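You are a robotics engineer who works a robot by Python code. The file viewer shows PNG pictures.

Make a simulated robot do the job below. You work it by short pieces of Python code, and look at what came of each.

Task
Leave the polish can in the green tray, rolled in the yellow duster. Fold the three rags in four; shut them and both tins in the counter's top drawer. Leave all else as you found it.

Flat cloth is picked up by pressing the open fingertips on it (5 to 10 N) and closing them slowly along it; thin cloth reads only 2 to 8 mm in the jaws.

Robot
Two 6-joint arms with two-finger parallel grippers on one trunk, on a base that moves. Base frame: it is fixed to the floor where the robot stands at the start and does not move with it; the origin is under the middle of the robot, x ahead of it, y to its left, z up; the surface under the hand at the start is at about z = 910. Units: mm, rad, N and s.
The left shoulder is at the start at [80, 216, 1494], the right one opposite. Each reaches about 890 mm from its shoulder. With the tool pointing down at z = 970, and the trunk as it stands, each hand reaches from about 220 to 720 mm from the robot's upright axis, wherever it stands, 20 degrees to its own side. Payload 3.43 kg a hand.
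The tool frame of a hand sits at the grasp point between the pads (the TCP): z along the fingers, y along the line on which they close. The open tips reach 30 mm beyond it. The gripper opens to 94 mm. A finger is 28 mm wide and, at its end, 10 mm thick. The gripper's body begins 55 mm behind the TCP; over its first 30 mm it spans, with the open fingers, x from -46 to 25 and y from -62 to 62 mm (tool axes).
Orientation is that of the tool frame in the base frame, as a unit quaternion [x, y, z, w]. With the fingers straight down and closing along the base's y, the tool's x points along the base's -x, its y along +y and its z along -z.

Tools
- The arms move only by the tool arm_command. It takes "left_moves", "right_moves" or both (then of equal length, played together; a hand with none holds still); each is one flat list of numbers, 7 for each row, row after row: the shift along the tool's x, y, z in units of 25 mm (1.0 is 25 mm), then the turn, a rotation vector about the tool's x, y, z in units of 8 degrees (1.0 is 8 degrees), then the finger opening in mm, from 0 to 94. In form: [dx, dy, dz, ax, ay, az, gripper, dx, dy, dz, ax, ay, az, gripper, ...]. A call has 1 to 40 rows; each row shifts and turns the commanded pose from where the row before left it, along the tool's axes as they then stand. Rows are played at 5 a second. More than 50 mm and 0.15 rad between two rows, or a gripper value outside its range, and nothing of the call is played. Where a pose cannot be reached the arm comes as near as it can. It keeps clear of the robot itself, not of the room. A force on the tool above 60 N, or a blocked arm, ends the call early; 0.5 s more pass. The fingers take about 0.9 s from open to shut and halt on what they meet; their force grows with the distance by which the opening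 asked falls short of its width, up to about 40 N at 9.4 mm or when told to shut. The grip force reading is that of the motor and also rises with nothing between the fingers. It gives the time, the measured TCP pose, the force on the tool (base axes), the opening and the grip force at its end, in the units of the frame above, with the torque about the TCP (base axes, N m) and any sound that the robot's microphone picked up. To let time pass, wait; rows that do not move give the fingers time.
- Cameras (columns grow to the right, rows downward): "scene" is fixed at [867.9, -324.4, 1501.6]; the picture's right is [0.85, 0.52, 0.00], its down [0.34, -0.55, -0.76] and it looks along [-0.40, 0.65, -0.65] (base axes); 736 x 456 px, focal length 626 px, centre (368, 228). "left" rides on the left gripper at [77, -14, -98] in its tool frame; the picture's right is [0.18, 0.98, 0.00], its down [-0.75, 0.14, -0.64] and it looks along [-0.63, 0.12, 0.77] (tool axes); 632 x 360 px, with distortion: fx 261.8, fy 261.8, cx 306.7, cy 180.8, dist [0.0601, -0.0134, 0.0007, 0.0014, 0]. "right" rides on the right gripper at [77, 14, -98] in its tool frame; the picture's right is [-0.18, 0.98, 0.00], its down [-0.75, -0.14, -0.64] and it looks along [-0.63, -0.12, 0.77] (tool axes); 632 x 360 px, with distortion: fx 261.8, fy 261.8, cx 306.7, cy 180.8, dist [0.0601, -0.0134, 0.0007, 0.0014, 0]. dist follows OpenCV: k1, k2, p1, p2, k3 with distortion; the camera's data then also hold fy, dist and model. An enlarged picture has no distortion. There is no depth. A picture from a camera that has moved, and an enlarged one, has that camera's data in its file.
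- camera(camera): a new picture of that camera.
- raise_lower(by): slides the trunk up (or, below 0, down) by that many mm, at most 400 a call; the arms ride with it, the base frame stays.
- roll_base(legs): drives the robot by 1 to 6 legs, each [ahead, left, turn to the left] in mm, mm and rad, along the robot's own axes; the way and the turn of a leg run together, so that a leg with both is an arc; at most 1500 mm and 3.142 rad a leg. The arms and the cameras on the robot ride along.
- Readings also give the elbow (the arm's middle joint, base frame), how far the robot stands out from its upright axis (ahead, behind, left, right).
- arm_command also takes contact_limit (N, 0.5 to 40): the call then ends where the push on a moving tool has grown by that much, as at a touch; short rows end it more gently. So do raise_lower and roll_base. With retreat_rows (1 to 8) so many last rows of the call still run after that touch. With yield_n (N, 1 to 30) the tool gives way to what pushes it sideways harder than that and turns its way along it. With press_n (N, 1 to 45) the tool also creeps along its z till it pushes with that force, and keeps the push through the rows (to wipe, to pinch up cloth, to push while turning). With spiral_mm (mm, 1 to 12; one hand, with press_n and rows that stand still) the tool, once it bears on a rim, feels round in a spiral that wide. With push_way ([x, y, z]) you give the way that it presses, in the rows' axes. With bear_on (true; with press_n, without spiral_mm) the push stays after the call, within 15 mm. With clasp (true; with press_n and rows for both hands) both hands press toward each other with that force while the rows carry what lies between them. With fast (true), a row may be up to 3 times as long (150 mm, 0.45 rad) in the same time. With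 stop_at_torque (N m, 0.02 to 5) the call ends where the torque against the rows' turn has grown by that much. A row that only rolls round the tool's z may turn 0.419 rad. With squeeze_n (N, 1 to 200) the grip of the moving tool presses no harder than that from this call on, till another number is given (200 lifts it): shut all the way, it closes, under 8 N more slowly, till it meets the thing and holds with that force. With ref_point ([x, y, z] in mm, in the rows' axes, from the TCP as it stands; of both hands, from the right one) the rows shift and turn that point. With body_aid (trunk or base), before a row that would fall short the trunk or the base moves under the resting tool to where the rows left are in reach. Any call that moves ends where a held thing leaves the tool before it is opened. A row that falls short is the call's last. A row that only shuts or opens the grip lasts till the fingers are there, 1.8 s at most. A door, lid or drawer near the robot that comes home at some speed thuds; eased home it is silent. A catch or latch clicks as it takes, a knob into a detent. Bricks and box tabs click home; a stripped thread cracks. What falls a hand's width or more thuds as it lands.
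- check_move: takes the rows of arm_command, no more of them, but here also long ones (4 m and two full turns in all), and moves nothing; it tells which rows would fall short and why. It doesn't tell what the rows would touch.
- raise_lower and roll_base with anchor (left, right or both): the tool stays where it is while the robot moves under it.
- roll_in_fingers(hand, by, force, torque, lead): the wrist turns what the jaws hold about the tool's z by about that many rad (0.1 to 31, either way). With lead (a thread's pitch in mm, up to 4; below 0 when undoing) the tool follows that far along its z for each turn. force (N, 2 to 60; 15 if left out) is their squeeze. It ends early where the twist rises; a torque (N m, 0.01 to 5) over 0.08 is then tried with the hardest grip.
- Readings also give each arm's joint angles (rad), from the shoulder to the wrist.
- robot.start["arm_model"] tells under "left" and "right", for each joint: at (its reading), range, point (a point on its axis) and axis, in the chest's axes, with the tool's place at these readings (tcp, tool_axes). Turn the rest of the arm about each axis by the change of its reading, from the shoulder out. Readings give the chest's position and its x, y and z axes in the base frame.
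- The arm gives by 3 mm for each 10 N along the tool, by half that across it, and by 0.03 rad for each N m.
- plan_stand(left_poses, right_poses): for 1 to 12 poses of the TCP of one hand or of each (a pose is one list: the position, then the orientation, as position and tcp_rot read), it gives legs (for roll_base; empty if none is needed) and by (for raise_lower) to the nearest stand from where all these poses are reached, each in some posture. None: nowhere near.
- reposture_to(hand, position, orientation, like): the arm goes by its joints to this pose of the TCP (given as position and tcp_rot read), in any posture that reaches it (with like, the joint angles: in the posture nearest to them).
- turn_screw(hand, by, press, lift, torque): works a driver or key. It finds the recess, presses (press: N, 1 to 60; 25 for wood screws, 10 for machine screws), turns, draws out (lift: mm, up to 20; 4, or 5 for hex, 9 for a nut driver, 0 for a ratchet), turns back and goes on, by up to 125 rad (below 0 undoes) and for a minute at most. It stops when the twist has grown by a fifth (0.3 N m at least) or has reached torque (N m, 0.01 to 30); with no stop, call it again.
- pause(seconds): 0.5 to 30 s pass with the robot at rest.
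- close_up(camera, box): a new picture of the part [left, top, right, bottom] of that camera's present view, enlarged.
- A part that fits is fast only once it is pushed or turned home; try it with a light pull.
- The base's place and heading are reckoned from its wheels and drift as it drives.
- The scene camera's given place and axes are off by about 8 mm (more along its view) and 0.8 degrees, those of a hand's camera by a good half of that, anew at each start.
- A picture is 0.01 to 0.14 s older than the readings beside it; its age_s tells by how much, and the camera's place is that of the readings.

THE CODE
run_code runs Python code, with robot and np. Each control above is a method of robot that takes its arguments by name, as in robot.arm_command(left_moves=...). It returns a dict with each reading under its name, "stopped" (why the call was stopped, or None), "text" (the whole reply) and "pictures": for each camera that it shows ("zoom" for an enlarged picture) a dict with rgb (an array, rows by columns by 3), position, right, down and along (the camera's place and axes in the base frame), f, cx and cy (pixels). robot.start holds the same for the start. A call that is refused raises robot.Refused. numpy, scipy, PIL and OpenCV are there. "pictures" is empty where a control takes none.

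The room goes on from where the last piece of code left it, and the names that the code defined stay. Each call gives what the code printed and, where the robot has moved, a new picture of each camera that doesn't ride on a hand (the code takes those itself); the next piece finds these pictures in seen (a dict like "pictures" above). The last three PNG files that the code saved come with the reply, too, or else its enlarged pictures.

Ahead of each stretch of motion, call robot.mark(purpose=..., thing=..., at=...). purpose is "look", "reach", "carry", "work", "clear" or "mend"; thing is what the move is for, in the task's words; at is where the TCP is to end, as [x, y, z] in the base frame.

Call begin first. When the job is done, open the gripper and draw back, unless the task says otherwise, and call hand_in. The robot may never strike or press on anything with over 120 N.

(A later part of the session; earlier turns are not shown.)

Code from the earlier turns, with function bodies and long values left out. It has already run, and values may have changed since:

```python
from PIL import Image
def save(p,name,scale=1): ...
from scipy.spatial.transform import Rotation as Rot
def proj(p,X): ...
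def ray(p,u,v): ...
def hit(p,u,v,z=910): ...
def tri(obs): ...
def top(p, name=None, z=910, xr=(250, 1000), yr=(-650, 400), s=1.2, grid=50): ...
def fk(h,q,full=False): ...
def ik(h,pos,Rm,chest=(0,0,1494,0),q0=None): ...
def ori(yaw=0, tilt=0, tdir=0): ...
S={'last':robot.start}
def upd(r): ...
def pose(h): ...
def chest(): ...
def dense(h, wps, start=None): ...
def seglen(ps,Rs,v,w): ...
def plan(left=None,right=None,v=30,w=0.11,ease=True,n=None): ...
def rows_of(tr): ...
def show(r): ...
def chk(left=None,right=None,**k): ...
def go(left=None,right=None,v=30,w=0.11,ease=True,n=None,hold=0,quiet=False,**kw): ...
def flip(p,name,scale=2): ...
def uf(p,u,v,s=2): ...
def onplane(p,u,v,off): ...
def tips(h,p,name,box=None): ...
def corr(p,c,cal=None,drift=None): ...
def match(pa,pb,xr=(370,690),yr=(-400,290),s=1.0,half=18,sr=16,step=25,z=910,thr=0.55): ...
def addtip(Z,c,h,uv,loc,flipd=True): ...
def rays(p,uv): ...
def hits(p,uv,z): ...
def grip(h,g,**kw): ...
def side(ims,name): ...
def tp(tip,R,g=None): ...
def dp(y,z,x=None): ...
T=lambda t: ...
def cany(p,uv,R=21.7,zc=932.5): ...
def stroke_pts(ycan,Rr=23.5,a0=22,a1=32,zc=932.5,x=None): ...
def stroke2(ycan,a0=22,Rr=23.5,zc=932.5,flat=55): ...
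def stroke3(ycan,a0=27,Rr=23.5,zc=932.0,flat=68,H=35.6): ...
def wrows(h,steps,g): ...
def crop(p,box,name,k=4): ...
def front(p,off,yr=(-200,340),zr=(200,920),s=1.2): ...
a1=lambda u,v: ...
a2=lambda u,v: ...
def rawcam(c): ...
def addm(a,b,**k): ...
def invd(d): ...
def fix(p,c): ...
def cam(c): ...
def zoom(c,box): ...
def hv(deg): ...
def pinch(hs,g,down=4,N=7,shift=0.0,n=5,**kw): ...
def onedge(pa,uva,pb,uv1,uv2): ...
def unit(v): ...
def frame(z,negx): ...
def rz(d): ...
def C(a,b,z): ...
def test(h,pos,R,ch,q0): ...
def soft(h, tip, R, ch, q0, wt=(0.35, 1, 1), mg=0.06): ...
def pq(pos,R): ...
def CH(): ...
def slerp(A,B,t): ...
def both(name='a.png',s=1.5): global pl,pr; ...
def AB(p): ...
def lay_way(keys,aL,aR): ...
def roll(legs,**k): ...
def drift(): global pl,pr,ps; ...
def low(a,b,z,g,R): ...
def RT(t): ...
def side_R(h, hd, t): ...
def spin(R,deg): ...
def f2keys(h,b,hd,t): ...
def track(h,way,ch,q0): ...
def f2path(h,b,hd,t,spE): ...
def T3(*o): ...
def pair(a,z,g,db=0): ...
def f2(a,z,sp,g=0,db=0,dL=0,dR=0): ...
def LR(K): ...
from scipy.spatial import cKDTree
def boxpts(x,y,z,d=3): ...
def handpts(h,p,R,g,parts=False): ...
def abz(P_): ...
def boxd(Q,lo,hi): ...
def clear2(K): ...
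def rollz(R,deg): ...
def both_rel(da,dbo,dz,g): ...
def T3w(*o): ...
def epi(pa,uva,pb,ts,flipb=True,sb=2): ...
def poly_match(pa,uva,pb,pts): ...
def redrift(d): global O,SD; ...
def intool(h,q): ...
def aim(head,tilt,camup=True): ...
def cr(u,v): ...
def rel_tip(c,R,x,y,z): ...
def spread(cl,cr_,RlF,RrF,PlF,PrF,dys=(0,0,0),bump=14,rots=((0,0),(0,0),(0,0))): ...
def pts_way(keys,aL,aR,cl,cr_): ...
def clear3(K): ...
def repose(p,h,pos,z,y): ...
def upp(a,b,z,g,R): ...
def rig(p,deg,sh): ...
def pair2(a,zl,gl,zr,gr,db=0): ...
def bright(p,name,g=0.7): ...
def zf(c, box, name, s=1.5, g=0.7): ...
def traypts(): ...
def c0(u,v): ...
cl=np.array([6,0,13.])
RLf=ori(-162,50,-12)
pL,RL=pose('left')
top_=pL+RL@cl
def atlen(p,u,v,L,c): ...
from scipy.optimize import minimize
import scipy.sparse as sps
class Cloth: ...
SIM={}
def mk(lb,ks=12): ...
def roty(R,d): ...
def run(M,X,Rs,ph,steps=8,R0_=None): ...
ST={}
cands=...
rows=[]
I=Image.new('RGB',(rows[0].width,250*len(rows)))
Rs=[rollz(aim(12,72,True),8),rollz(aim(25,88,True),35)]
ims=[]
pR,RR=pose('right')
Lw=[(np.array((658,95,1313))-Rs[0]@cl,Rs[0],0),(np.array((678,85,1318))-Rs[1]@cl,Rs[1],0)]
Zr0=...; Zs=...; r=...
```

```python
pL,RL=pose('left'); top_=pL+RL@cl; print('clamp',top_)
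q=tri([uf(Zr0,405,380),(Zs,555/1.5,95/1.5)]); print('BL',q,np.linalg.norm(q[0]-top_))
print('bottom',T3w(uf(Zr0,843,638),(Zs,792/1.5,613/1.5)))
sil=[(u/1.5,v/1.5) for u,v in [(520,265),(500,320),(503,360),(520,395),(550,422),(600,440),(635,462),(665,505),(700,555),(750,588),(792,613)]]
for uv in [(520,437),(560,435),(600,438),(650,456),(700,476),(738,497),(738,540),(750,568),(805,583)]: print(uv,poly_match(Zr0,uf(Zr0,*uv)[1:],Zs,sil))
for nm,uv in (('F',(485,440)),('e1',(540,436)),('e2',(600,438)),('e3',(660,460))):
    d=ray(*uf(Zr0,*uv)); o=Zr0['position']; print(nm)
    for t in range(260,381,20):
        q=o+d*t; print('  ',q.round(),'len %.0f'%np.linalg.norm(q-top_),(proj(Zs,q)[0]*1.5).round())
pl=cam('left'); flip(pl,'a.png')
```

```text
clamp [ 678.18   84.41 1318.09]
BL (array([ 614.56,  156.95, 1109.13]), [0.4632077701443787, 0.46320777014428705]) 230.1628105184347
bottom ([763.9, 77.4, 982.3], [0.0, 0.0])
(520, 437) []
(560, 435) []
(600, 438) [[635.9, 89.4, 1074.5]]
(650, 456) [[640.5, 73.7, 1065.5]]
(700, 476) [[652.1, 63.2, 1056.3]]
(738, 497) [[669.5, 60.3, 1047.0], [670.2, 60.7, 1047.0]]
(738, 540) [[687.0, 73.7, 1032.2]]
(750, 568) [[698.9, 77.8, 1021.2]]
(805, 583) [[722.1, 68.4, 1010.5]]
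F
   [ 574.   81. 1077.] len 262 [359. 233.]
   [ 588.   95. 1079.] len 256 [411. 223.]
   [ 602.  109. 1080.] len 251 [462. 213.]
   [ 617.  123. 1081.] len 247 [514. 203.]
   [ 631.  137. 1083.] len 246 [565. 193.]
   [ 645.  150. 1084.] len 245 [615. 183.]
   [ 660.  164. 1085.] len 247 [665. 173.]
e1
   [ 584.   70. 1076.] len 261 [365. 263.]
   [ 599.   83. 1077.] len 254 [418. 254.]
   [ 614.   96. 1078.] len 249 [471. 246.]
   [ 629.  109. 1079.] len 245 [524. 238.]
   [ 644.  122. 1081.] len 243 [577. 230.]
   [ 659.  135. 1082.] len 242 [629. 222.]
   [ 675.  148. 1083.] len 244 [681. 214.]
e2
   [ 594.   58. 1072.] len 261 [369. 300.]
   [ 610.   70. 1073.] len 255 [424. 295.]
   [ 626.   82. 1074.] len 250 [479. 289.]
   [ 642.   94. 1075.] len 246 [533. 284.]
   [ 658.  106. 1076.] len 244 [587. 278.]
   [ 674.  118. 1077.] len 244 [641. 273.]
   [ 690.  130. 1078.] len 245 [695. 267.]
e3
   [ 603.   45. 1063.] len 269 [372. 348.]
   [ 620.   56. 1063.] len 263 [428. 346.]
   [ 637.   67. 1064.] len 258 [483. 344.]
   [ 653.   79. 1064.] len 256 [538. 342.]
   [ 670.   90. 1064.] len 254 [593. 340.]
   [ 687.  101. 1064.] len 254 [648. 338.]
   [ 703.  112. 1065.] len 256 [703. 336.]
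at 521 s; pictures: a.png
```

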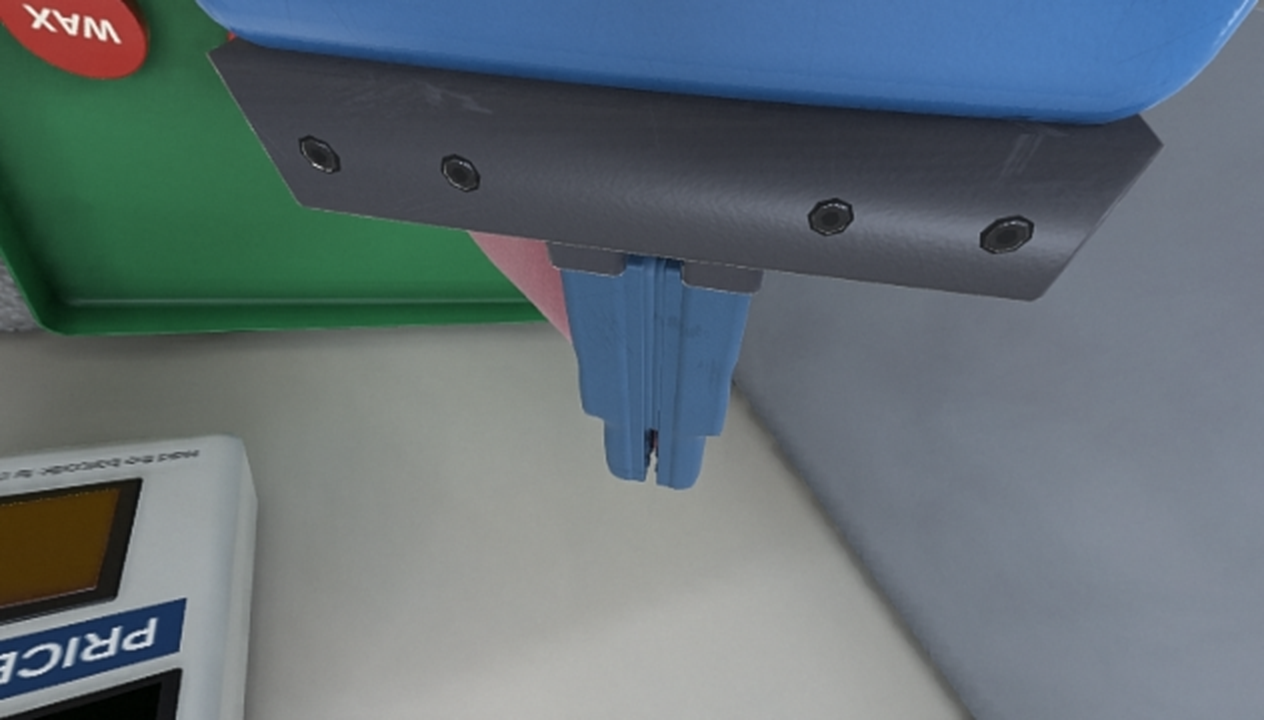

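```python
print(S['last']['left_elbow'],S['last']['right_elbow'])
cB=np.array([614.6,157.0,1109.1]); cB0=uf(Zr0,405,380)
for uv in [(425,389),(445,399),(470,411)]: print('bottom edge',onedge(Zr0,uf(Zr0,*uv)[1:],Zs,(555/1.5,95/1.5),(570/1.5,115/1.5)).round(1))
for uv in [(430,335),(455,285)]: print('edge A',onedge(Zr0,uf(Zr0,*uv)[1:],Zs,(555/1.5,95/1.5),(592/1.5,40/1.5)).round(1))
for hd in (30,20,10,0):
    Rc=aim(hd,84,False)
    W=[tp((535,60,1105),slerp(pose('right')[1],Rc,0.5),30),tp(rel_tip(cB,Rc,0,0,-48),Rc,22),tp(rel_tip(cB,Rc,-6,0,17),Rc,20)]
    r=chk(right=W)
```

```text
[254.0, 156.0, 1160.0] [29.0, -245.0, 1167.0]
bottom edge [ 622.1  154.8 1104.9]
bottom edge [ 629.3  152.7 1100.5]
bottom edge [ 638.6  149.9 1095.1]
edge A [ 621.8  149.6 1123.6]
edge A [ 630.9  143.6 1141.7]
10 rows: every row is in reach
10 rows: right hand would fall short: row 6, 7, 8 (row 6: the arm would meet the other arm; short by 8.0 mm and 0.017 rad; another posture of the arm reaches the last pose; with body_aid the robot looks for a place from which the rows are in reach)
11 rows: right hand would fall short: row 6, 7, 8, 9 (row 6: the arm would meet the other arm; short by 21.0 mm and 0.035 rad; the last pose is in reach with the trunk moved by -550.0 mm; with body_aid the robot looks for a place from which the rows are in reach)
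11 rows: right hand would fall short: row 5, 6, 7, 8, 9, 10, 11 (row 5: the arm would meet the other arm; short by 9.0 mm and 0.017 rad; no clear posture reaches the last pose from here; it does with the base 0.0 mm ahead and 100.0 to the left; it does with the tool turned by [0.017, -0.192, 0.192] rad about the base axes; with body_aid the robot looks for a place from which the rows are in reach)
at 521 s; pictures: scene
```

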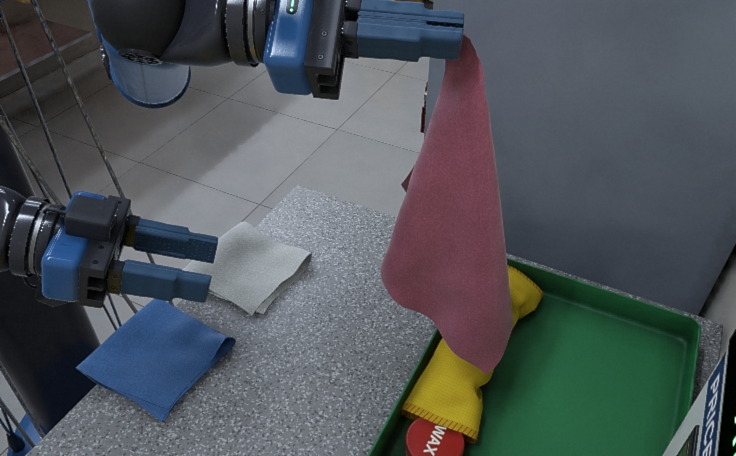

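```python
class Cloth2(Cloth):
    def solve(s,X,c,R,it=600):
        X=X.copy(); X[s.fix]=s.flat(c,R)[s.fix]; X0=X[s.free].copy(); rr=s.rr
        def f(y):
            X[s.free]=X0+s.Pm@y.reshape(-1,3); d=s.D@X; l=np.linalg.norm(d,axis=1); e=l-s.l0; QX=s.Q@(X-c)
            G=s.D.T@(d*(s.k*e/l)[:,None])+QX; G[:,2]+=s.m; En=0.5*(s.k*e*e).sum()+0.5*((X-c)*QX).sum()+s.m@(X[:,2]-c[2])
            Y=s.W@X; pr_=cKDTree(Y).query_pairs(rr,output_type='ndarray'); pr_=pr_[s.far2[pr_[:,0],pr_[:,1]]]
            if len(pr_):
                dd=Y[pr_[:,0]]-Y[pr_[:,1]]; ll=np.linalg.norm(dd,axis=1); En+=150*((rr-ll)**2).sum(); g=dd*(-300*(rr-ll)/ll)[:,None]; GY=np.zeros_like(Y); np.add.at(GY,pr_[:,0],g); np.add.at(GY,pr_[:,1],-g); G+=s.W.T@GY
            En+=0.5*s.damp*((X[s.free]-X0)**2).sum(); G[s.free]+=s.damp*(X[s.free]-X0)
            return En,(s.Pm.T@G[s.free]).ravel()
        o=minimize(f,np.zeros(X0.size),jac=True,method='L-BFGS-B',options=dict(maxiter=it,maxcor=15,ftol=1e-11)); X[s.free]=X0+s.Pm@o.x.reshape(-1,3); return X
def mk2(lb):
    M=Cloth2(n=15,L=246.,lb=lb); M.k*=10; M.rr=9.; M.damp=0.15
    A=(M.Q+M.D.T@sps.diags(M.k*0.05)@M.D).toarray()[np.ix_(M.free,M.free)]; w,V=np.linalg.eigh(A); M.Pm=V/np.sqrt(w)
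    M.W=sps.vstack([sps.eye(225),abs(M.D)*0.5]).tocsr(); U=M.W@M.U; M.far2=np.linalg.norm(U[:,None]-U[None],axis=2)>40; return M
def run2(M,X,Rs,ph,step=5):
    for A,B in zip(Rs[:-1],Rs[1:]):
        n_=int(np.ceil(np.degrees(Rot.from_matrix(A.T@B).magnitude())/step))
        for t in np.linspace(0,1,n_+1)[1:]: X=M.solve(X,np.zeros(3),roty(slerp(A,B,t),-ph),250)
    for k in range(4): X=M.solve(X,np.zeros(3),roty(Rs[-1],-ph),400)
    return X
R1=RLf; R2=RL.copy(); ST2={}; ims=[]
for lb,ph in ((15,8),(18,8)):
    M=mk2(lb); X=SIM[26.0001][1]-SIM[26.0001][1][0]
    for k in range(12): X=M.solve(X,np.zeros(3),roty(R1,-ph-(15 if k<6 else 0)),400)
    print(lb,ph,'1:',M.info(X)); ims.append(M.draw(X,np.zeros(3),250))
    X=run2(M,X,[R1]+Rs,ph); print(lb,ph,'2:',M.info(X)); ims.append(M.draw(X,np.zeros(3),250)); ST2[lb,ph]=(M,X)
side(ims,'a.png')
```

```text
15 8 1: F [  21.   68. -218.] hd -142 | BL [  20.   93. -219.] hd -70 | bottom [ -16.  -50. -349.]
15 8 2: F [ -57.   20. -233.] hd 59 | BL [  11.   75. -211.] hd -48 | bottom [  -1.  -32. -341.]
18 8 1: F [  23.   58. -219.] hd -169 | BL [  12.   91. -219.] hd -58 | bottom [ -16.  -55. -349.]
18 8 2: F [ -75.   31. -227.] hd 51 | BL [  33.   77. -211.] hd -61 | bottom [   2.  -32. -342.]
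at 521 s; pictures: a.png
```

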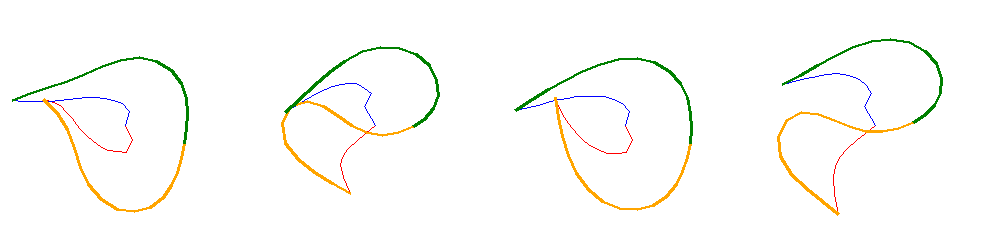

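```python
rows=[]
cands={'r20':rollz(aim(25,88,True),20),'r0':aim(25,88,True),'t75r-20':rollz(aim(20,75,True),-20),'o-100,60,20':ori(-100,60,20),'o-70,50,15':ori(-70,50,15),'o-60,40,0':ori(-60,40,0)}
for lb,ph in ((15,8),):
    M=mk2(lb); X=SIM[26.0001][1]-SIM[26.0001][1][0]
    for k in range(12): X=M.solve(X,np.zeros(3),roty(R1,-ph-(15 if k<6 else 0)),400)
    Rprev=R1; ims=[]
    X=run2(M,X,[R1,aim(15,72,True)],ph); Rprev=aim(15,72,True)
    for k,R_ in cands.items():
        X=run2(M,X,[Rprev,R_],ph); Rprev=R_; print(k,M.info(X)); ims.append(M.draw(X,np.zeros(3),250))
side(ims,'a.png')
```

```text
r20 F [ -62.   14. -234.] hd 57 | BL [ -16.   73. -207.] hd -32 | bottom [  28.  -48. -341.]
r0 F [ -78.   35. -229.] hd -26 | BL [ -62.   34. -202.] hd -23 | bottom [  81.   11. -340.]
t75r-20 F [ -91.   20. -225.] hd -17 | BL [ -70.   21. -210.] hd -2 | bottom [  66.   -1. -346.]
o-100,60,20 F [ -62.   60. -212.] hd -54 | BL [ -56.   62. -219.] hd -48 | bottom [  48.  -55. -342.]
o-70,50,15 F [ -72.   53. -200.] hd -61 | BL [ -54.   34. -221.] hd -36 | bottom [  50.  -54. -334.]
o-60,40,0 F [  29.   51. -203.] hd -153 | BL [ -31.   -8. -226.] hd 41 | bottom [  22.  -59. -332.]
at 521 s; pictures: a.png
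```

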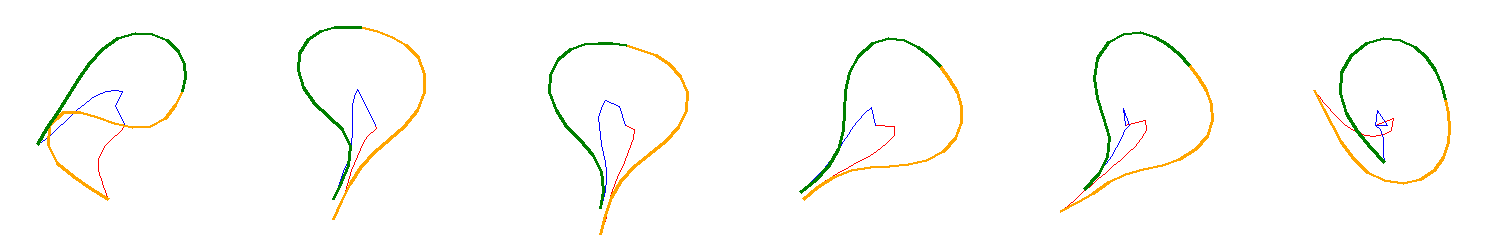

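```python
pL,RL=pose('left'); pR,RR=pose('right'); offB=cB-top_; ok=[]
for rho in (15,25,35):
  for x in (740,800):
    for y in (-20,40,100):
        c=np.array([x,y,1318.]); A=rz(rho)@RL; b_=c+rz(rho)@offB; Rc=aim(-22+rho+12,84,False)
        Lw=[(c-A@cl,A,0)]*3; Rw=[tp(b_+[-130,-80,-10],aim(35,76,False),30),tp(rel_tip(b_,Rc,0,0,-45),Rc,22),tp(rel_tip(b_,Rc,-6,0,17),Rc,20)]
        Lw=[Lw[0],(Lw[0][0]+0.01,A,0),(Lw[0][0]+0.02,A,0)]
        pl_=plan(Lw,Rw); r=robot.check_move(**{h+'_moves':rows_of(t) for h,t in pl_.items()}); print(rho,x,y,r['text'][:150])
```

```text
15 740 -20 every row is in reach
15 740 40 right hand would fall short: row 8, 9, 10, 11, 12 (row 8: the arm would meet the other arm; short by 20.0 mm and 0.087 rad; another posture of the arm
15 740 100 right hand would fall short: row 6, 7, 8, 9, 10, 11, 12 (row 6: the arm would meet the other arm; short by 4.0 mm and 0.017 rad; the last pose is in r
15 800 -20 every row is in reach
15 800 40 every row is in reach
15 800 100 every row is in reach
25 740 -20 every row is in reach
25 740 40 every row is in reach
25 740 100 right hand would fall short: row 8, 9, 11, 12 (row 8: the arm would meet the other arm; short by 17.0 mm and 0.052 rad; another posture of the arm rea
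25 800 -20 every row is in reach
25 800 40 every row is in reach
25 800 100 every row is in reach
35 740 -20 every row is in reach
35 740 40 every row is in reach
35 740 100 every row is in reach
35 800 -20 left hand would fall short: row 6 (row 6: the arm is stretched; short by 4.0 mm and 0.035 rad; the last pose is in reach with the trunk moved by -150.
35 800 40 every row is in reach
35 800 100 every row is in reach
at 521 s; pictures: scene
```

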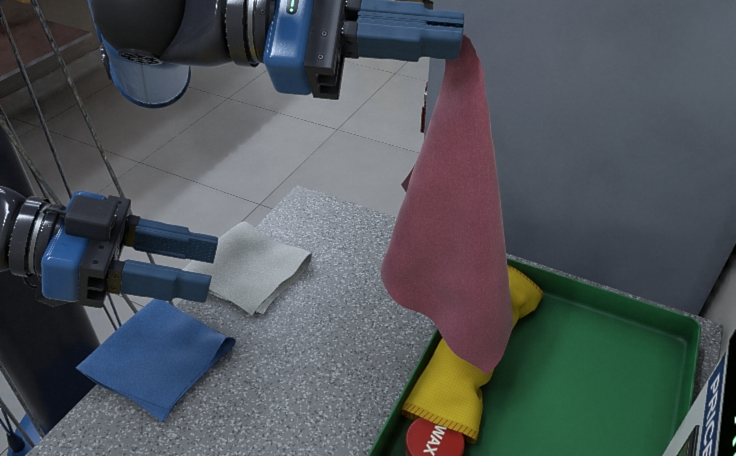

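```python
clT=np.array([6,0,30.]); cr_=np.array([6,0,13.])
def foldkeys(b0):
    # b0: where the bottom edge is to lie; the fold goes toward -b
    return [(b0+35,b0+35,1152,1158,ori(-55,30,-10),ori(3.9,24,45)),
            (b0-35,b0-35,1112,1122,ori(-62,28,-15),ori(3.9,24,60)),
            (b0-100,b0-100,1060,1072,ori(-70,25,-18),ori(3.9,22,70)),
            (b0-160,b0-160,1008,1020,ori(-76,22,-20),ori(3.9,18,70)),
            (b0-105,b0-108,1004,1018,ori(-80,19,-18),ori(3.9,12,60)),
            (b0-45,b0-54,976,992,ori(-84,17,-12),ori(3.9,8,30)),
            (b0-4,b0-24,926,943,ori(-86,16,-5),ori(3.9,6,0))]
bnow=np.array(S['last']['chest position'])*[1,1,0]
for base in ((-76,-230),(-76,-190),(-55,-170),(-55,-210)):
    sh=bnow-np.array([base[0],base[1],0])
    Lw=[(np.array([690,20,1290.])-ori(-115,58,25)@clT,ori(-115,58,25),0)]; Rw=[tp((560,-20,1130),aim(25,60,False),0)]
    for bl,br,zl,zr,Rl,Rr in foldkeys(-170):
        Lw.append((C(198,bl,zl)+sh-Rl@clT,Rl,0)); Rw.append((C(-24,br,zr)+sh-Rr@cr_,Rr,0))
    pl_=plan(Lw,Rw,v=45,w=0.2,ease=False); r=robot.check_move(**{h+'_moves':rows_of(t) for h,t in pl_.items()}); print(base,len(pl_['left'][0])-1,r['text'][:420])
```

```text
(-76, -230) 24 right hand would fall short: row 10, 11, 12, 13, 14 (row 10: the arm would meet the other arm; short by 4.0 mm and 0.017 rad; another posture of the arm reaches the last pose; with body_aid the robot looks for a place from which the rows are in reach)
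(-76, -190) 24 right hand would fall short: row 11, 12, 13, 14 (row 11: the arm would meet the other arm; short by 16.0 mm and 0.087 rad; another posture of the arm reaches the last pose; with body_aid the robot looks for a place from which the rows are in reach)
(-55, -170) 24 right hand would fall short: row 11, 12, 13 (row 11: the arm would meet the other arm; short by 14.0 mm and 0.087 rad; another posture of the arm reaches the last pose; with body_aid the robot looks for a place from which the rows are in reach)
(-55, -210) 24 right hand would fall short: row 10, 11, 12, 13, 14 (row 10: the arm would meet the other arm; short by 4.0 mm and 0.017 rad; another posture of the arm reaches the last pose; with body_aid the robot looks for a place from which the rows are in reach)
at 521 s; pictures: scene
```

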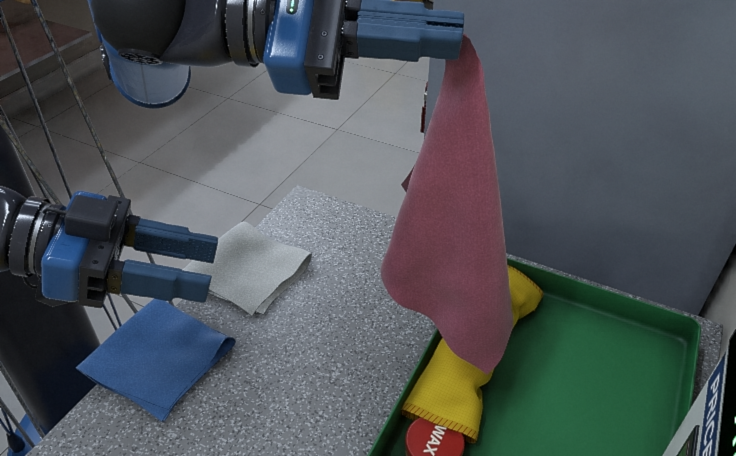

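```python
robot.mark(purpose='carry',thing='pink rag',at=[630,-190,1314])
r=roll([[-156,-233,0]])
pL,RL=pose('left'); pR,RR=pose('right'); bb=np.array(S['last']['chest position'])*[1,1,0]
rho=22; c=bb+[715,30,1318.]; A=rz(rho)@RL; b_=c+rz(rho)@offB; print(c,b_)
Lw=[(c-A@cl,A,0)]; Rw=[tp(b_+[-115,-85,-5],aim(35,76,False),30)]
r=chk(Lw,Rw,v=14,w=0.05)
if 'every row' in r['text']:
    r=go(Lw,Rw,v=14,w=0.05)
    r=upd(robot.pause(seconds=8))
    ims=[]
    for k in range(3):
        Z=zoom('right',[250,10,400,220]); im=Image.fromarray((255*(Z['rgb'][::-1,::-1]/255.)**0.6).astype(np.uint8)).crop((180,0,452,357)).resize((544,714),Image.LANCZOS); ims.append(im)
        if k<2: r=upd(robot.pause(seconds=0.6))
    side(ims,'a.png'); Zr0=Z
```

```text
roll stopped: None
t 525.0 stopped: None chest [-78.7, -233.2, 1504.7]
  left [505.8, -157.2, 1313.8] z [0.91, 0.42, -0.03] y [0.33, -0.75, -0.57] F [0.9, 1.9, 1.9] open 1.7 gf 40.1
  right [337.8, -285.9, 1099.9] z [0.78, 0.55, -0.31] y [-0.58, 0.82, 0.01] F [2.8, -2.3, -0.8] open 40.5 gf 0.1
   left_mean force [1.24, 2.3, 1.89]
   right_mean force [2.32, -2.58, -0.72]
   stops so far 1
[ 636.3 -203.2 1318. ] [ 550.15 -159.71 1109.01]
11 rows: every row is in reach
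left miss [-0.1  0.2 -0.3] ang 0.2
right miss [ 0.7 -0.5 -0.2] ang 0.2
t 527.8 stopped: None chest [-78.5, -233.4, 1504.6]
  left [624.7, -210.3, 1313.2] z [0.68, 0.73, -0.03] y [0.59, -0.57, -0.57] F [0.9, 3.9, 1.0] open 1.7 gf 39.9
  right [412.0, -261.9, 1111.1] z [0.79, 0.56, -0.24] y [-0.58, 0.82, 0.0] F [3.2, -4.4, -0.3] open 31.5 gf 0.1
   left joints allow a turn about the tool's z of [0.524, -5.411]
   right joints allow a turn about the tool's z of [3.665, -2.269]
   stops so far 1
at 537 s; pictures: scene, a.png
```

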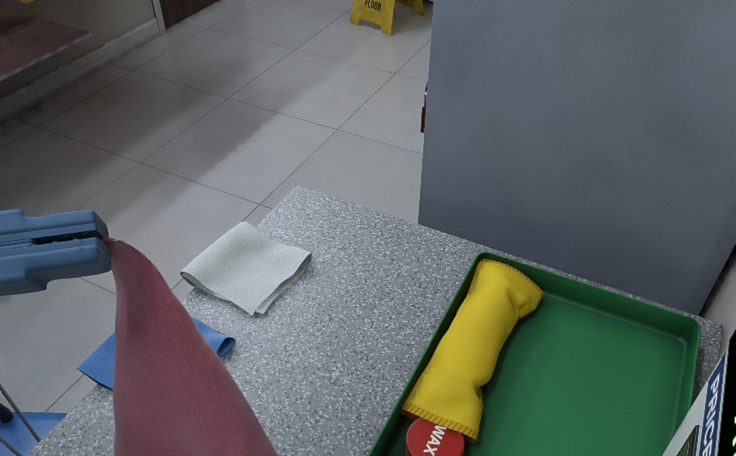

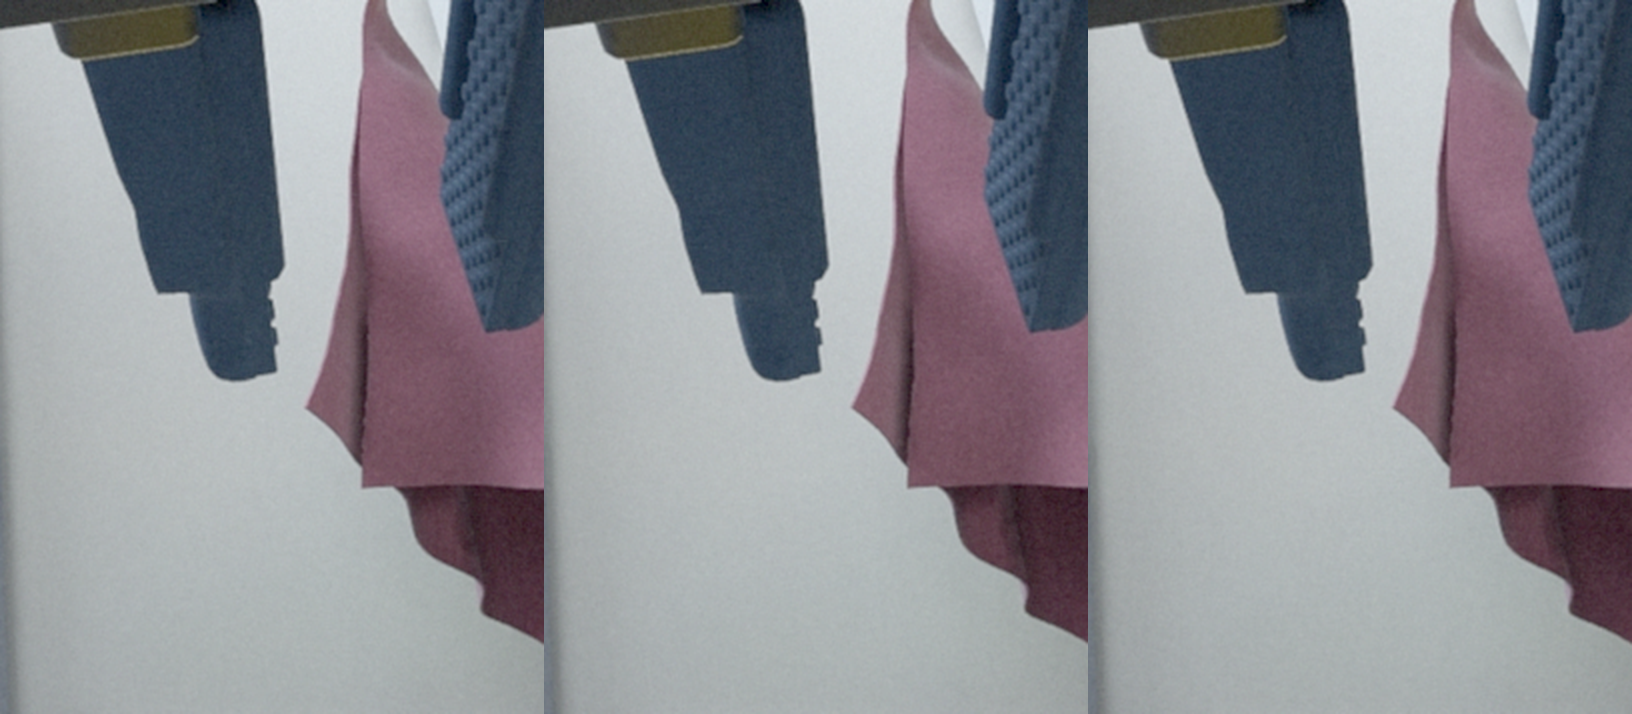

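```python
def c0(u,v): return uf(Zr0,u-1088+360,v)
cB0=c0(1394,407); d=ray(*cB0); o=Zr0['position']; q=o+d*((b_-o)@d); print(q,np.linalg.norm(q-b_))
Rc=rollz(aim(8,84,False),0)
W=[tp(rel_tip(q,Rc,0,0,-48),Rc,22)]
r=chk(right=W+[tp(rel_tip(q,Rc,-6,0,17),Rc,20)])
if 'every row' in r['text']:
    robot.mark(purpose='reach',thing='pink rag, second corner',at=[float(x) for x in q-12*Rc[:,2]])
    r=go(right=W,v=20,w=0.08)
    r=upd(robot.pause(seconds=0.5))
    Zr=zoom('right',[220,20,400,200]); bright(Zr,'a.png',0.6)
```

```text
[ 548.65 -156.98 1107.68] 3.3990776444990742
9 rows: every row is in reach
right miss [-0.1  0.6 -0.4] ang 0.3
t 539.2 stopped: None chest [-78.7, -233.6, 1504.7]
  left [624.5, -210.5, 1313.3] z [0.68, 0.73, -0.03] y [0.59, -0.57, -0.57] F [0.7, 4.1, 0.9] open 1.7 gf 39.8
  right [471.7, -167.2, 1115.4] z [0.99, 0.13, -0.1] y [-0.14, 0.99, -0.0] F [1.5, -2.6, -0.4] open 21.4 gf 0.0
   right joints allow a turn about the tool's z of [1.745, -4.189]
   stops so far 1
at 540 s; pictures: scene, a.png
```

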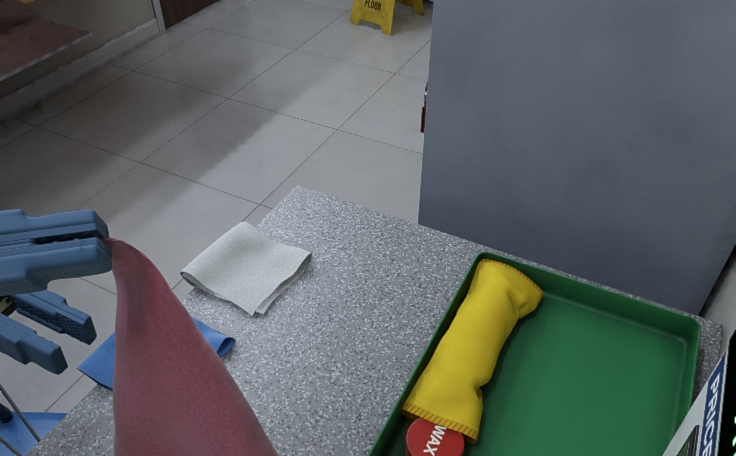

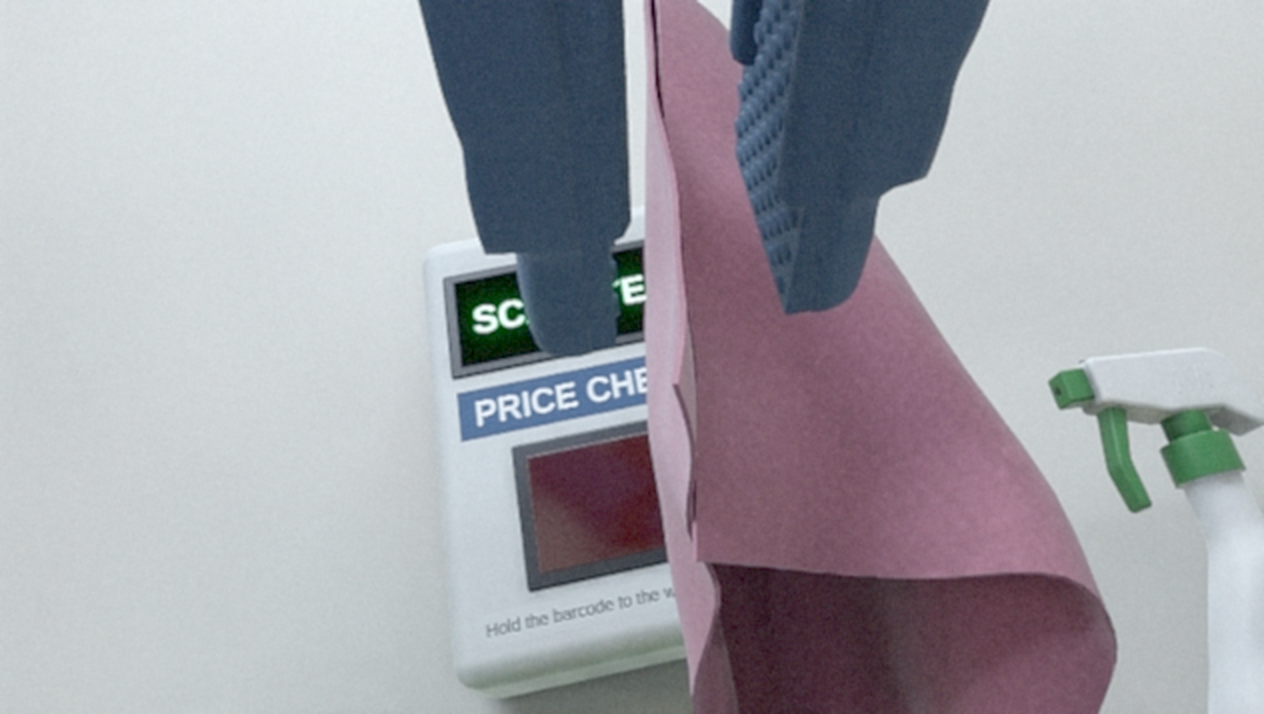

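```python
q=tri([cB0,uf(Zr,674,385)]); cB=q[0]; print(q,intool('right',cB))
qF=tri([c0(1450,487),uf(Zr,698,561)]); print('F',qF,intool('right',qF[0]))
eA=[c0(*uv)[1:] for uv in [(1394,407),(1412,365),(1427,310),(1437,250),(1438,190)]]
for uv in [(682,350),(684,300),(680,240)]:
    m=poly_match(Zr,uf(Zr,*uv)[1:],Zr0,eA); print('A',m,[intool('right',x) for x in m])
hB=[c0(*uv)[1:] for uv in [(1450,487),(1452,420),(1455,350),(1452,280)]]
for uv in [(697,480),(696,400),(690,330)]:
    m=poly_match(Zr,uf(Zr,*uv)[1:],Zr0,hB); print('B',m,[intool('right',x) for x in m])
eb=[c0(*uv)[1:] for uv in [(1394,407),(1425,433),(1449,465)]]
for uv in [(686,415),(693,450)]:
    m=poly_match(Zr,uf(Zr,*uv)[1:],Zr0,eb); print('bottom',m,[intool('right',x) for x in m])
```

```text
(array([ 550.06, -156.18, 1107.64]), [0.3016138552016981, 0.30161385520166806]) [-0.6  0.2 79.5]
F (array([ 580.46, -152.63, 1083.15]), [0.5035326027052183, 0.5035326027051773]) [ 20.6  -0.3 112.5]
A [[553.6, -158.9, 1114.4]] [array([-7.6, -3. , 81.9])]
A [[562.8, -161.1, 1127.2]] [array([-21.2,  -6.5,  89.4])]
A [[574.0, -163.0, 1145.0]] [array([-40.1, -10.1,  98.3])]
B [[581.8, -155.6, 1097.3]] [array([  6.4,  -3.5, 111.9])]
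B [[584.5, -158.8, 1113.5]] [array([ -9.9,  -7.2, 112.5])]
B [[589.2, -160.7, 1130.1]] [array([-26.8,  -9.8, 115.1])]
bottom [[556.8, -157.0, 1103.5]] [array([ 2.9, -1.5, 86.5])]
bottom [[565.3, -156.6, 1099.2]] [array([ 6.3, -2.3, 95.3])]
at 540 s; pictures: none, as the robot has not moved
```

```python
Rc=rollz(aim(6,76,False),12)
W=[tp(rel_tip(cB,Rc,-4,-0.5,-12),Rc,20),tp(rel_tip(cB,Rc,-5,-1,17),Rc,20)]
r=chk(right=W,v=8,w=0.06)
if 'every row' in r['text']:
    r=go(right=W,v=8,w=0.06)
    Zr=zoom('right',[240,40,390,170]); bright(Zr,'a.png',0.6)
    print((np.array(Zr['rgb'].shape[1::-1])-proj(Zr,cB)[0])*2, intool('right',cB))
```

```text
11 rows: every row is in reach
right miss [ 0.1 -0.  -0.1] ang 0.2
t 542.3 stopped: None chest [-78.6, -233.5, 1504.7]
  left [624.6, -210.5, 1313.2] z [0.69, 0.73, -0.03] y [0.59, -0.58, -0.57] F [0.8, 4.2, 0.8] open 1.7 gf 39.9
  right [538.9, -159.4, 1115.2] z [0.97, 0.1, -0.24] y [-0.05, 0.98, 0.2] F [0.5, -1.1, 0.8] open 21.4 gf 0.1
   right joints allow a turn about the tool's z of [1.745, -4.189]
   stops so far 1
[731.33 122.3 ] [ 4.9  1.  12.9]
at 542 s; pictures: scene, a.png
```

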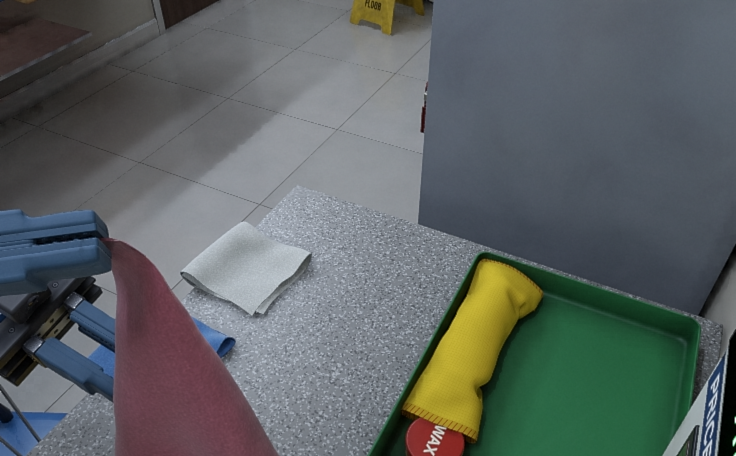

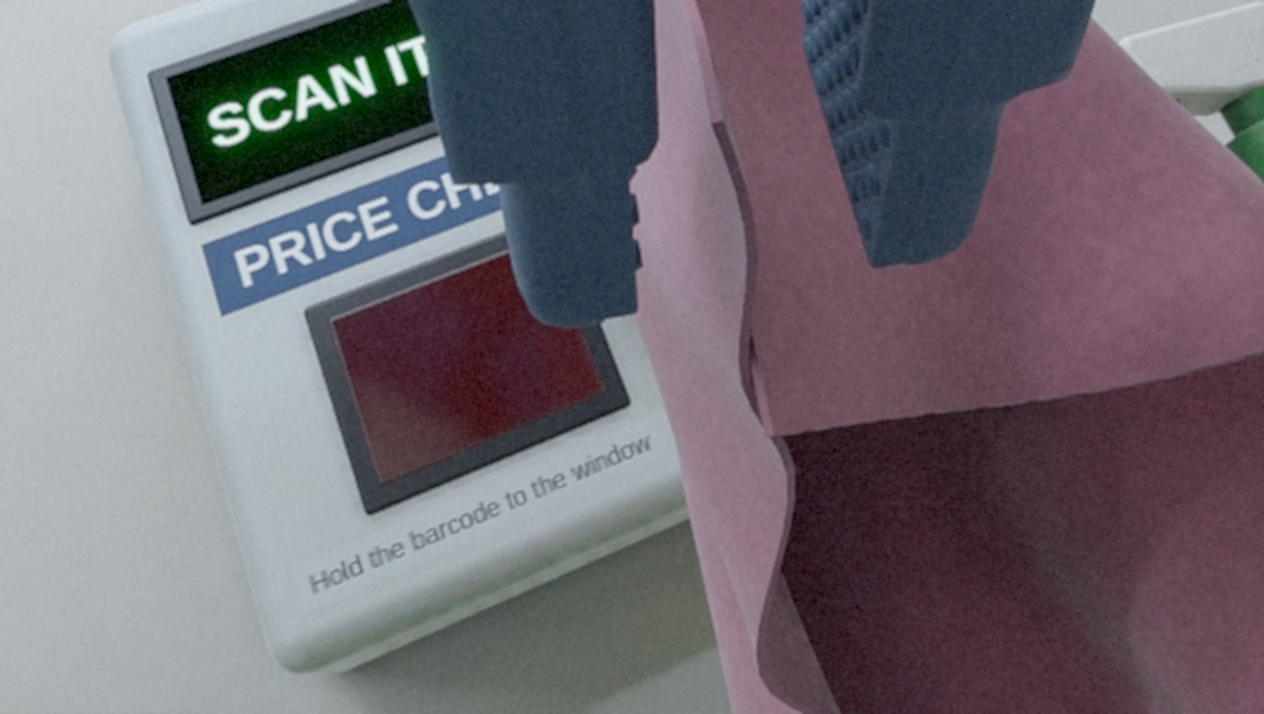

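```python
r=grip('right',0); r=upd(robot.pause(seconds=0.5)); show(r)
Zr=zoom('right',[240,40,390,170]); bright(Zr,'a.png',0.6)
cr_=np.array([5,0,13.]); clT=np.array([6,0,29.])
RlF=ori(-58,28,-28); RrF=ori(3.9,28,45)
Lw,Rw=spread(clT,cr_,RlF,RrF,C(195,-155,1172),C(-25,-155,1178),dys=(0.1,0.15,0.1),bump=25)
r=chk(Lw,Rw,v=20,w=0.08); clear2(list(zip(Lw,Rw)))
for l,r_ in zip(Lw,Rw): print((l[0]+l[1]@clT).round(),(r_[0]+r_[1]@cr_).round(),l[1][:,2].round(2),r_[1][:,2].round(2))
```

```text
t 543.4 stopped: None chest [-78.6, -233.4, 1504.7]
  left [624.6, -210.3, 1313.2] z [0.69, 0.73, -0.03] y [0.59, -0.58, -0.57] F [0.8, 4.2, 0.9] open 1.7 gf 39.9
  right [538.9, -159.8, 1115.0] z [0.97, 0.1, -0.24] y [-0.05, 0.98, 0.2] F [1.6, -0.2, 0.0] open 1.9 gf 39.8
   left_mean force [0.79, 4.19, 0.84]
   right_mean force [1.49, -0.82, 0.18]
   right joints allow a turn about the tool's z of [1.745, -4.189]
   stops so far 1
t 544.0 stopped: None chest [-78.6, -233.4, 1504.7]
  left [624.5, -210.4, 1313.2] z [0.69, 0.73, -0.03] y [0.59, -0.58, -0.57] F [0.8, 4.2, 0.9] open 1.7 gf 40.1
  right [538.9, -159.8, 1115.1] z [0.97, 0.1, -0.24] y [-0.05, 0.98, 0.2] F [1.6, -0.2, -0.1] open 1.9 gf 39.6
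   left_mean force [0.8, 4.2, 0.86]
   right_mean force [1.63, -0.2, -0.07]
   stops so far 1
len 233.70882632065639 220.081802973349
34 rows: right hand would fall short: row 10, 11, 12, 13, 14 (row 10: the arm would meet the other arm; short by 4.0 mm and 0.017 rad; no clear posture reaches the last pose from here; it does with the base -300.0 mm ahead and 0.0 to the left and the trunk moved by -150.0; with body_aid the robot looks for a place from which the rows are in reach)
hands 135 slab 189.5 over top 213
hands 133 slab 233.4 over top 233
hands 117 slab 243.5 over top 244
hands 84 slab 248.2 over top 256
[ 637. -189. 1301.] [ 495. -146. 1141.] [ 0.48  0.78 -0.4 ] [ 0.88  0.18 -0.45]
[ 623. -181. 1274.] [ 443. -139. 1163.] [ 0.34  0.58 -0.75] [ 0.73  0.24 -0.64]
[ 602. -162. 1229.] [ 399. -143. 1175.] [ 0.31  0.19 -0.93] [ 0.55  0.29 -0.78]
[ 577. -138. 1172.] [ 358. -153. 1178.] [ 0.41 -0.22 -0.88] [ 0.33  0.33 -0.88]
at 544 s; pictures: scene, a.png
```

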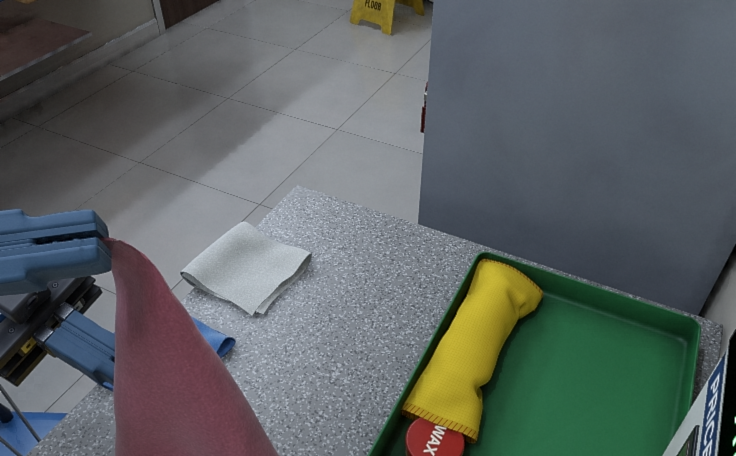

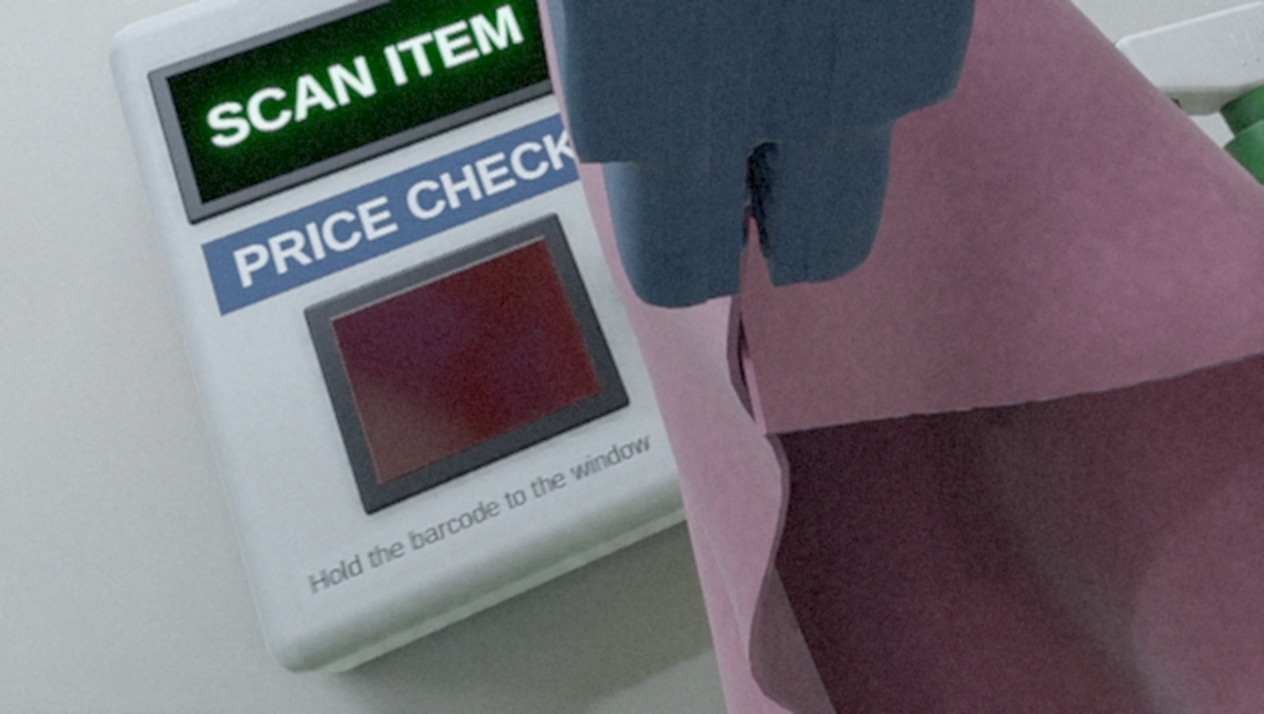

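```python
pL,RL=pose('left'); pR,RR=pose('right')
KL=[((640,-170,1305),ori(-135,66,25)),((625,-152,1278),ori(-105,46,0)),((602,-140,1230),ori(-80,34,-22)),(C(201,-155,1172),RlF)]
KR=[((520,-178,1122),slerp(RR,RrF,0.15)),((468,-190,1135),rz(8)@slerp(RR,RrF,0.4)),((402,-180,1155),rz(6)@slerp(RR,RrF,0.72)),(C(-25,-155,1178),RrF)]
Lw=[(np.array(p)-R@clT,R,0) for p,R in KL]; Rw=[(np.array(p)-R@cr_,R,0) for p,R in KR]
pl_=plan(Lw,Rw,v=20,w=0.08)
print([round(np.linalg.norm(a+A@clT-b-B@cr_)) for a,A,b,B in zip(pl_['left'][0],pl_['left'][1],pl_['right'][0],pl_['right'][1])])
r=chk(Lw,Rw,v=20,w=0.08); clear2(list(zip(Lw,Rw)))
if 'every row' in r['text']:
    robot.mark(purpose='carry',thing='pink rag',at=[float(x) for x in Lw[-1][0]])
    r=go(Lw,Rw,v=20,w=0.08)
    r=upd(robot.pause(seconds=3)); both()
```

```text
[234, 233, 231, 229, 228, 226, 225, 223, 222, 221, 221, 220, 219, 219, 218, 218, 217, 216, 216, 215, 215, 215, 215, 215, 216, 216, 216, 216, 216, 216, 216, 217, 217, 218, 219, 220, 222, 224, 226]
38 rows: every row is in reach
hands 110 slab 157.1 over top 157
hands 105 slab 205.9 over top 206
hands 112 slab 224.0 over top 224
hands 90 slab 248.2 over top 256
left miss [ 46.2 -61.  112.3] ang 120.5
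right miss [168.8 -14.4 -68.1] ang 51.1
t 546.2 stopped: stopped in row 10 (left hand): the arm was blocked (arm near the other arm); the commanded pose is now the measured one chest [-78.4, -233.6, 1504.7]
  left [620.3, -196.8, 1312.3] z [0.75, 0.59, -0.29] y [0.59, -0.8, -0.11] F [1.1, 1.7, 1.3] open 1.7 gf 39.6
  right [527.1, -171.4, 1123.1] z [0.94, 0.13, -0.31] y [-0.06, 0.98, 0.21] F [0.8, -2.3, -0.6] open 1.9 gf 39.7
   left joints allow a turn about the tool's z of [0.698, -5.236]
   right joints allow a turn about the tool's z of [1.92, -4.014]
   stops so far 2
   stopped in row 10 (left hand) the arm was blocked (arm near the other arm); the commanded pose is now the measured one
at 549 s; pictures: scene, a.png
```

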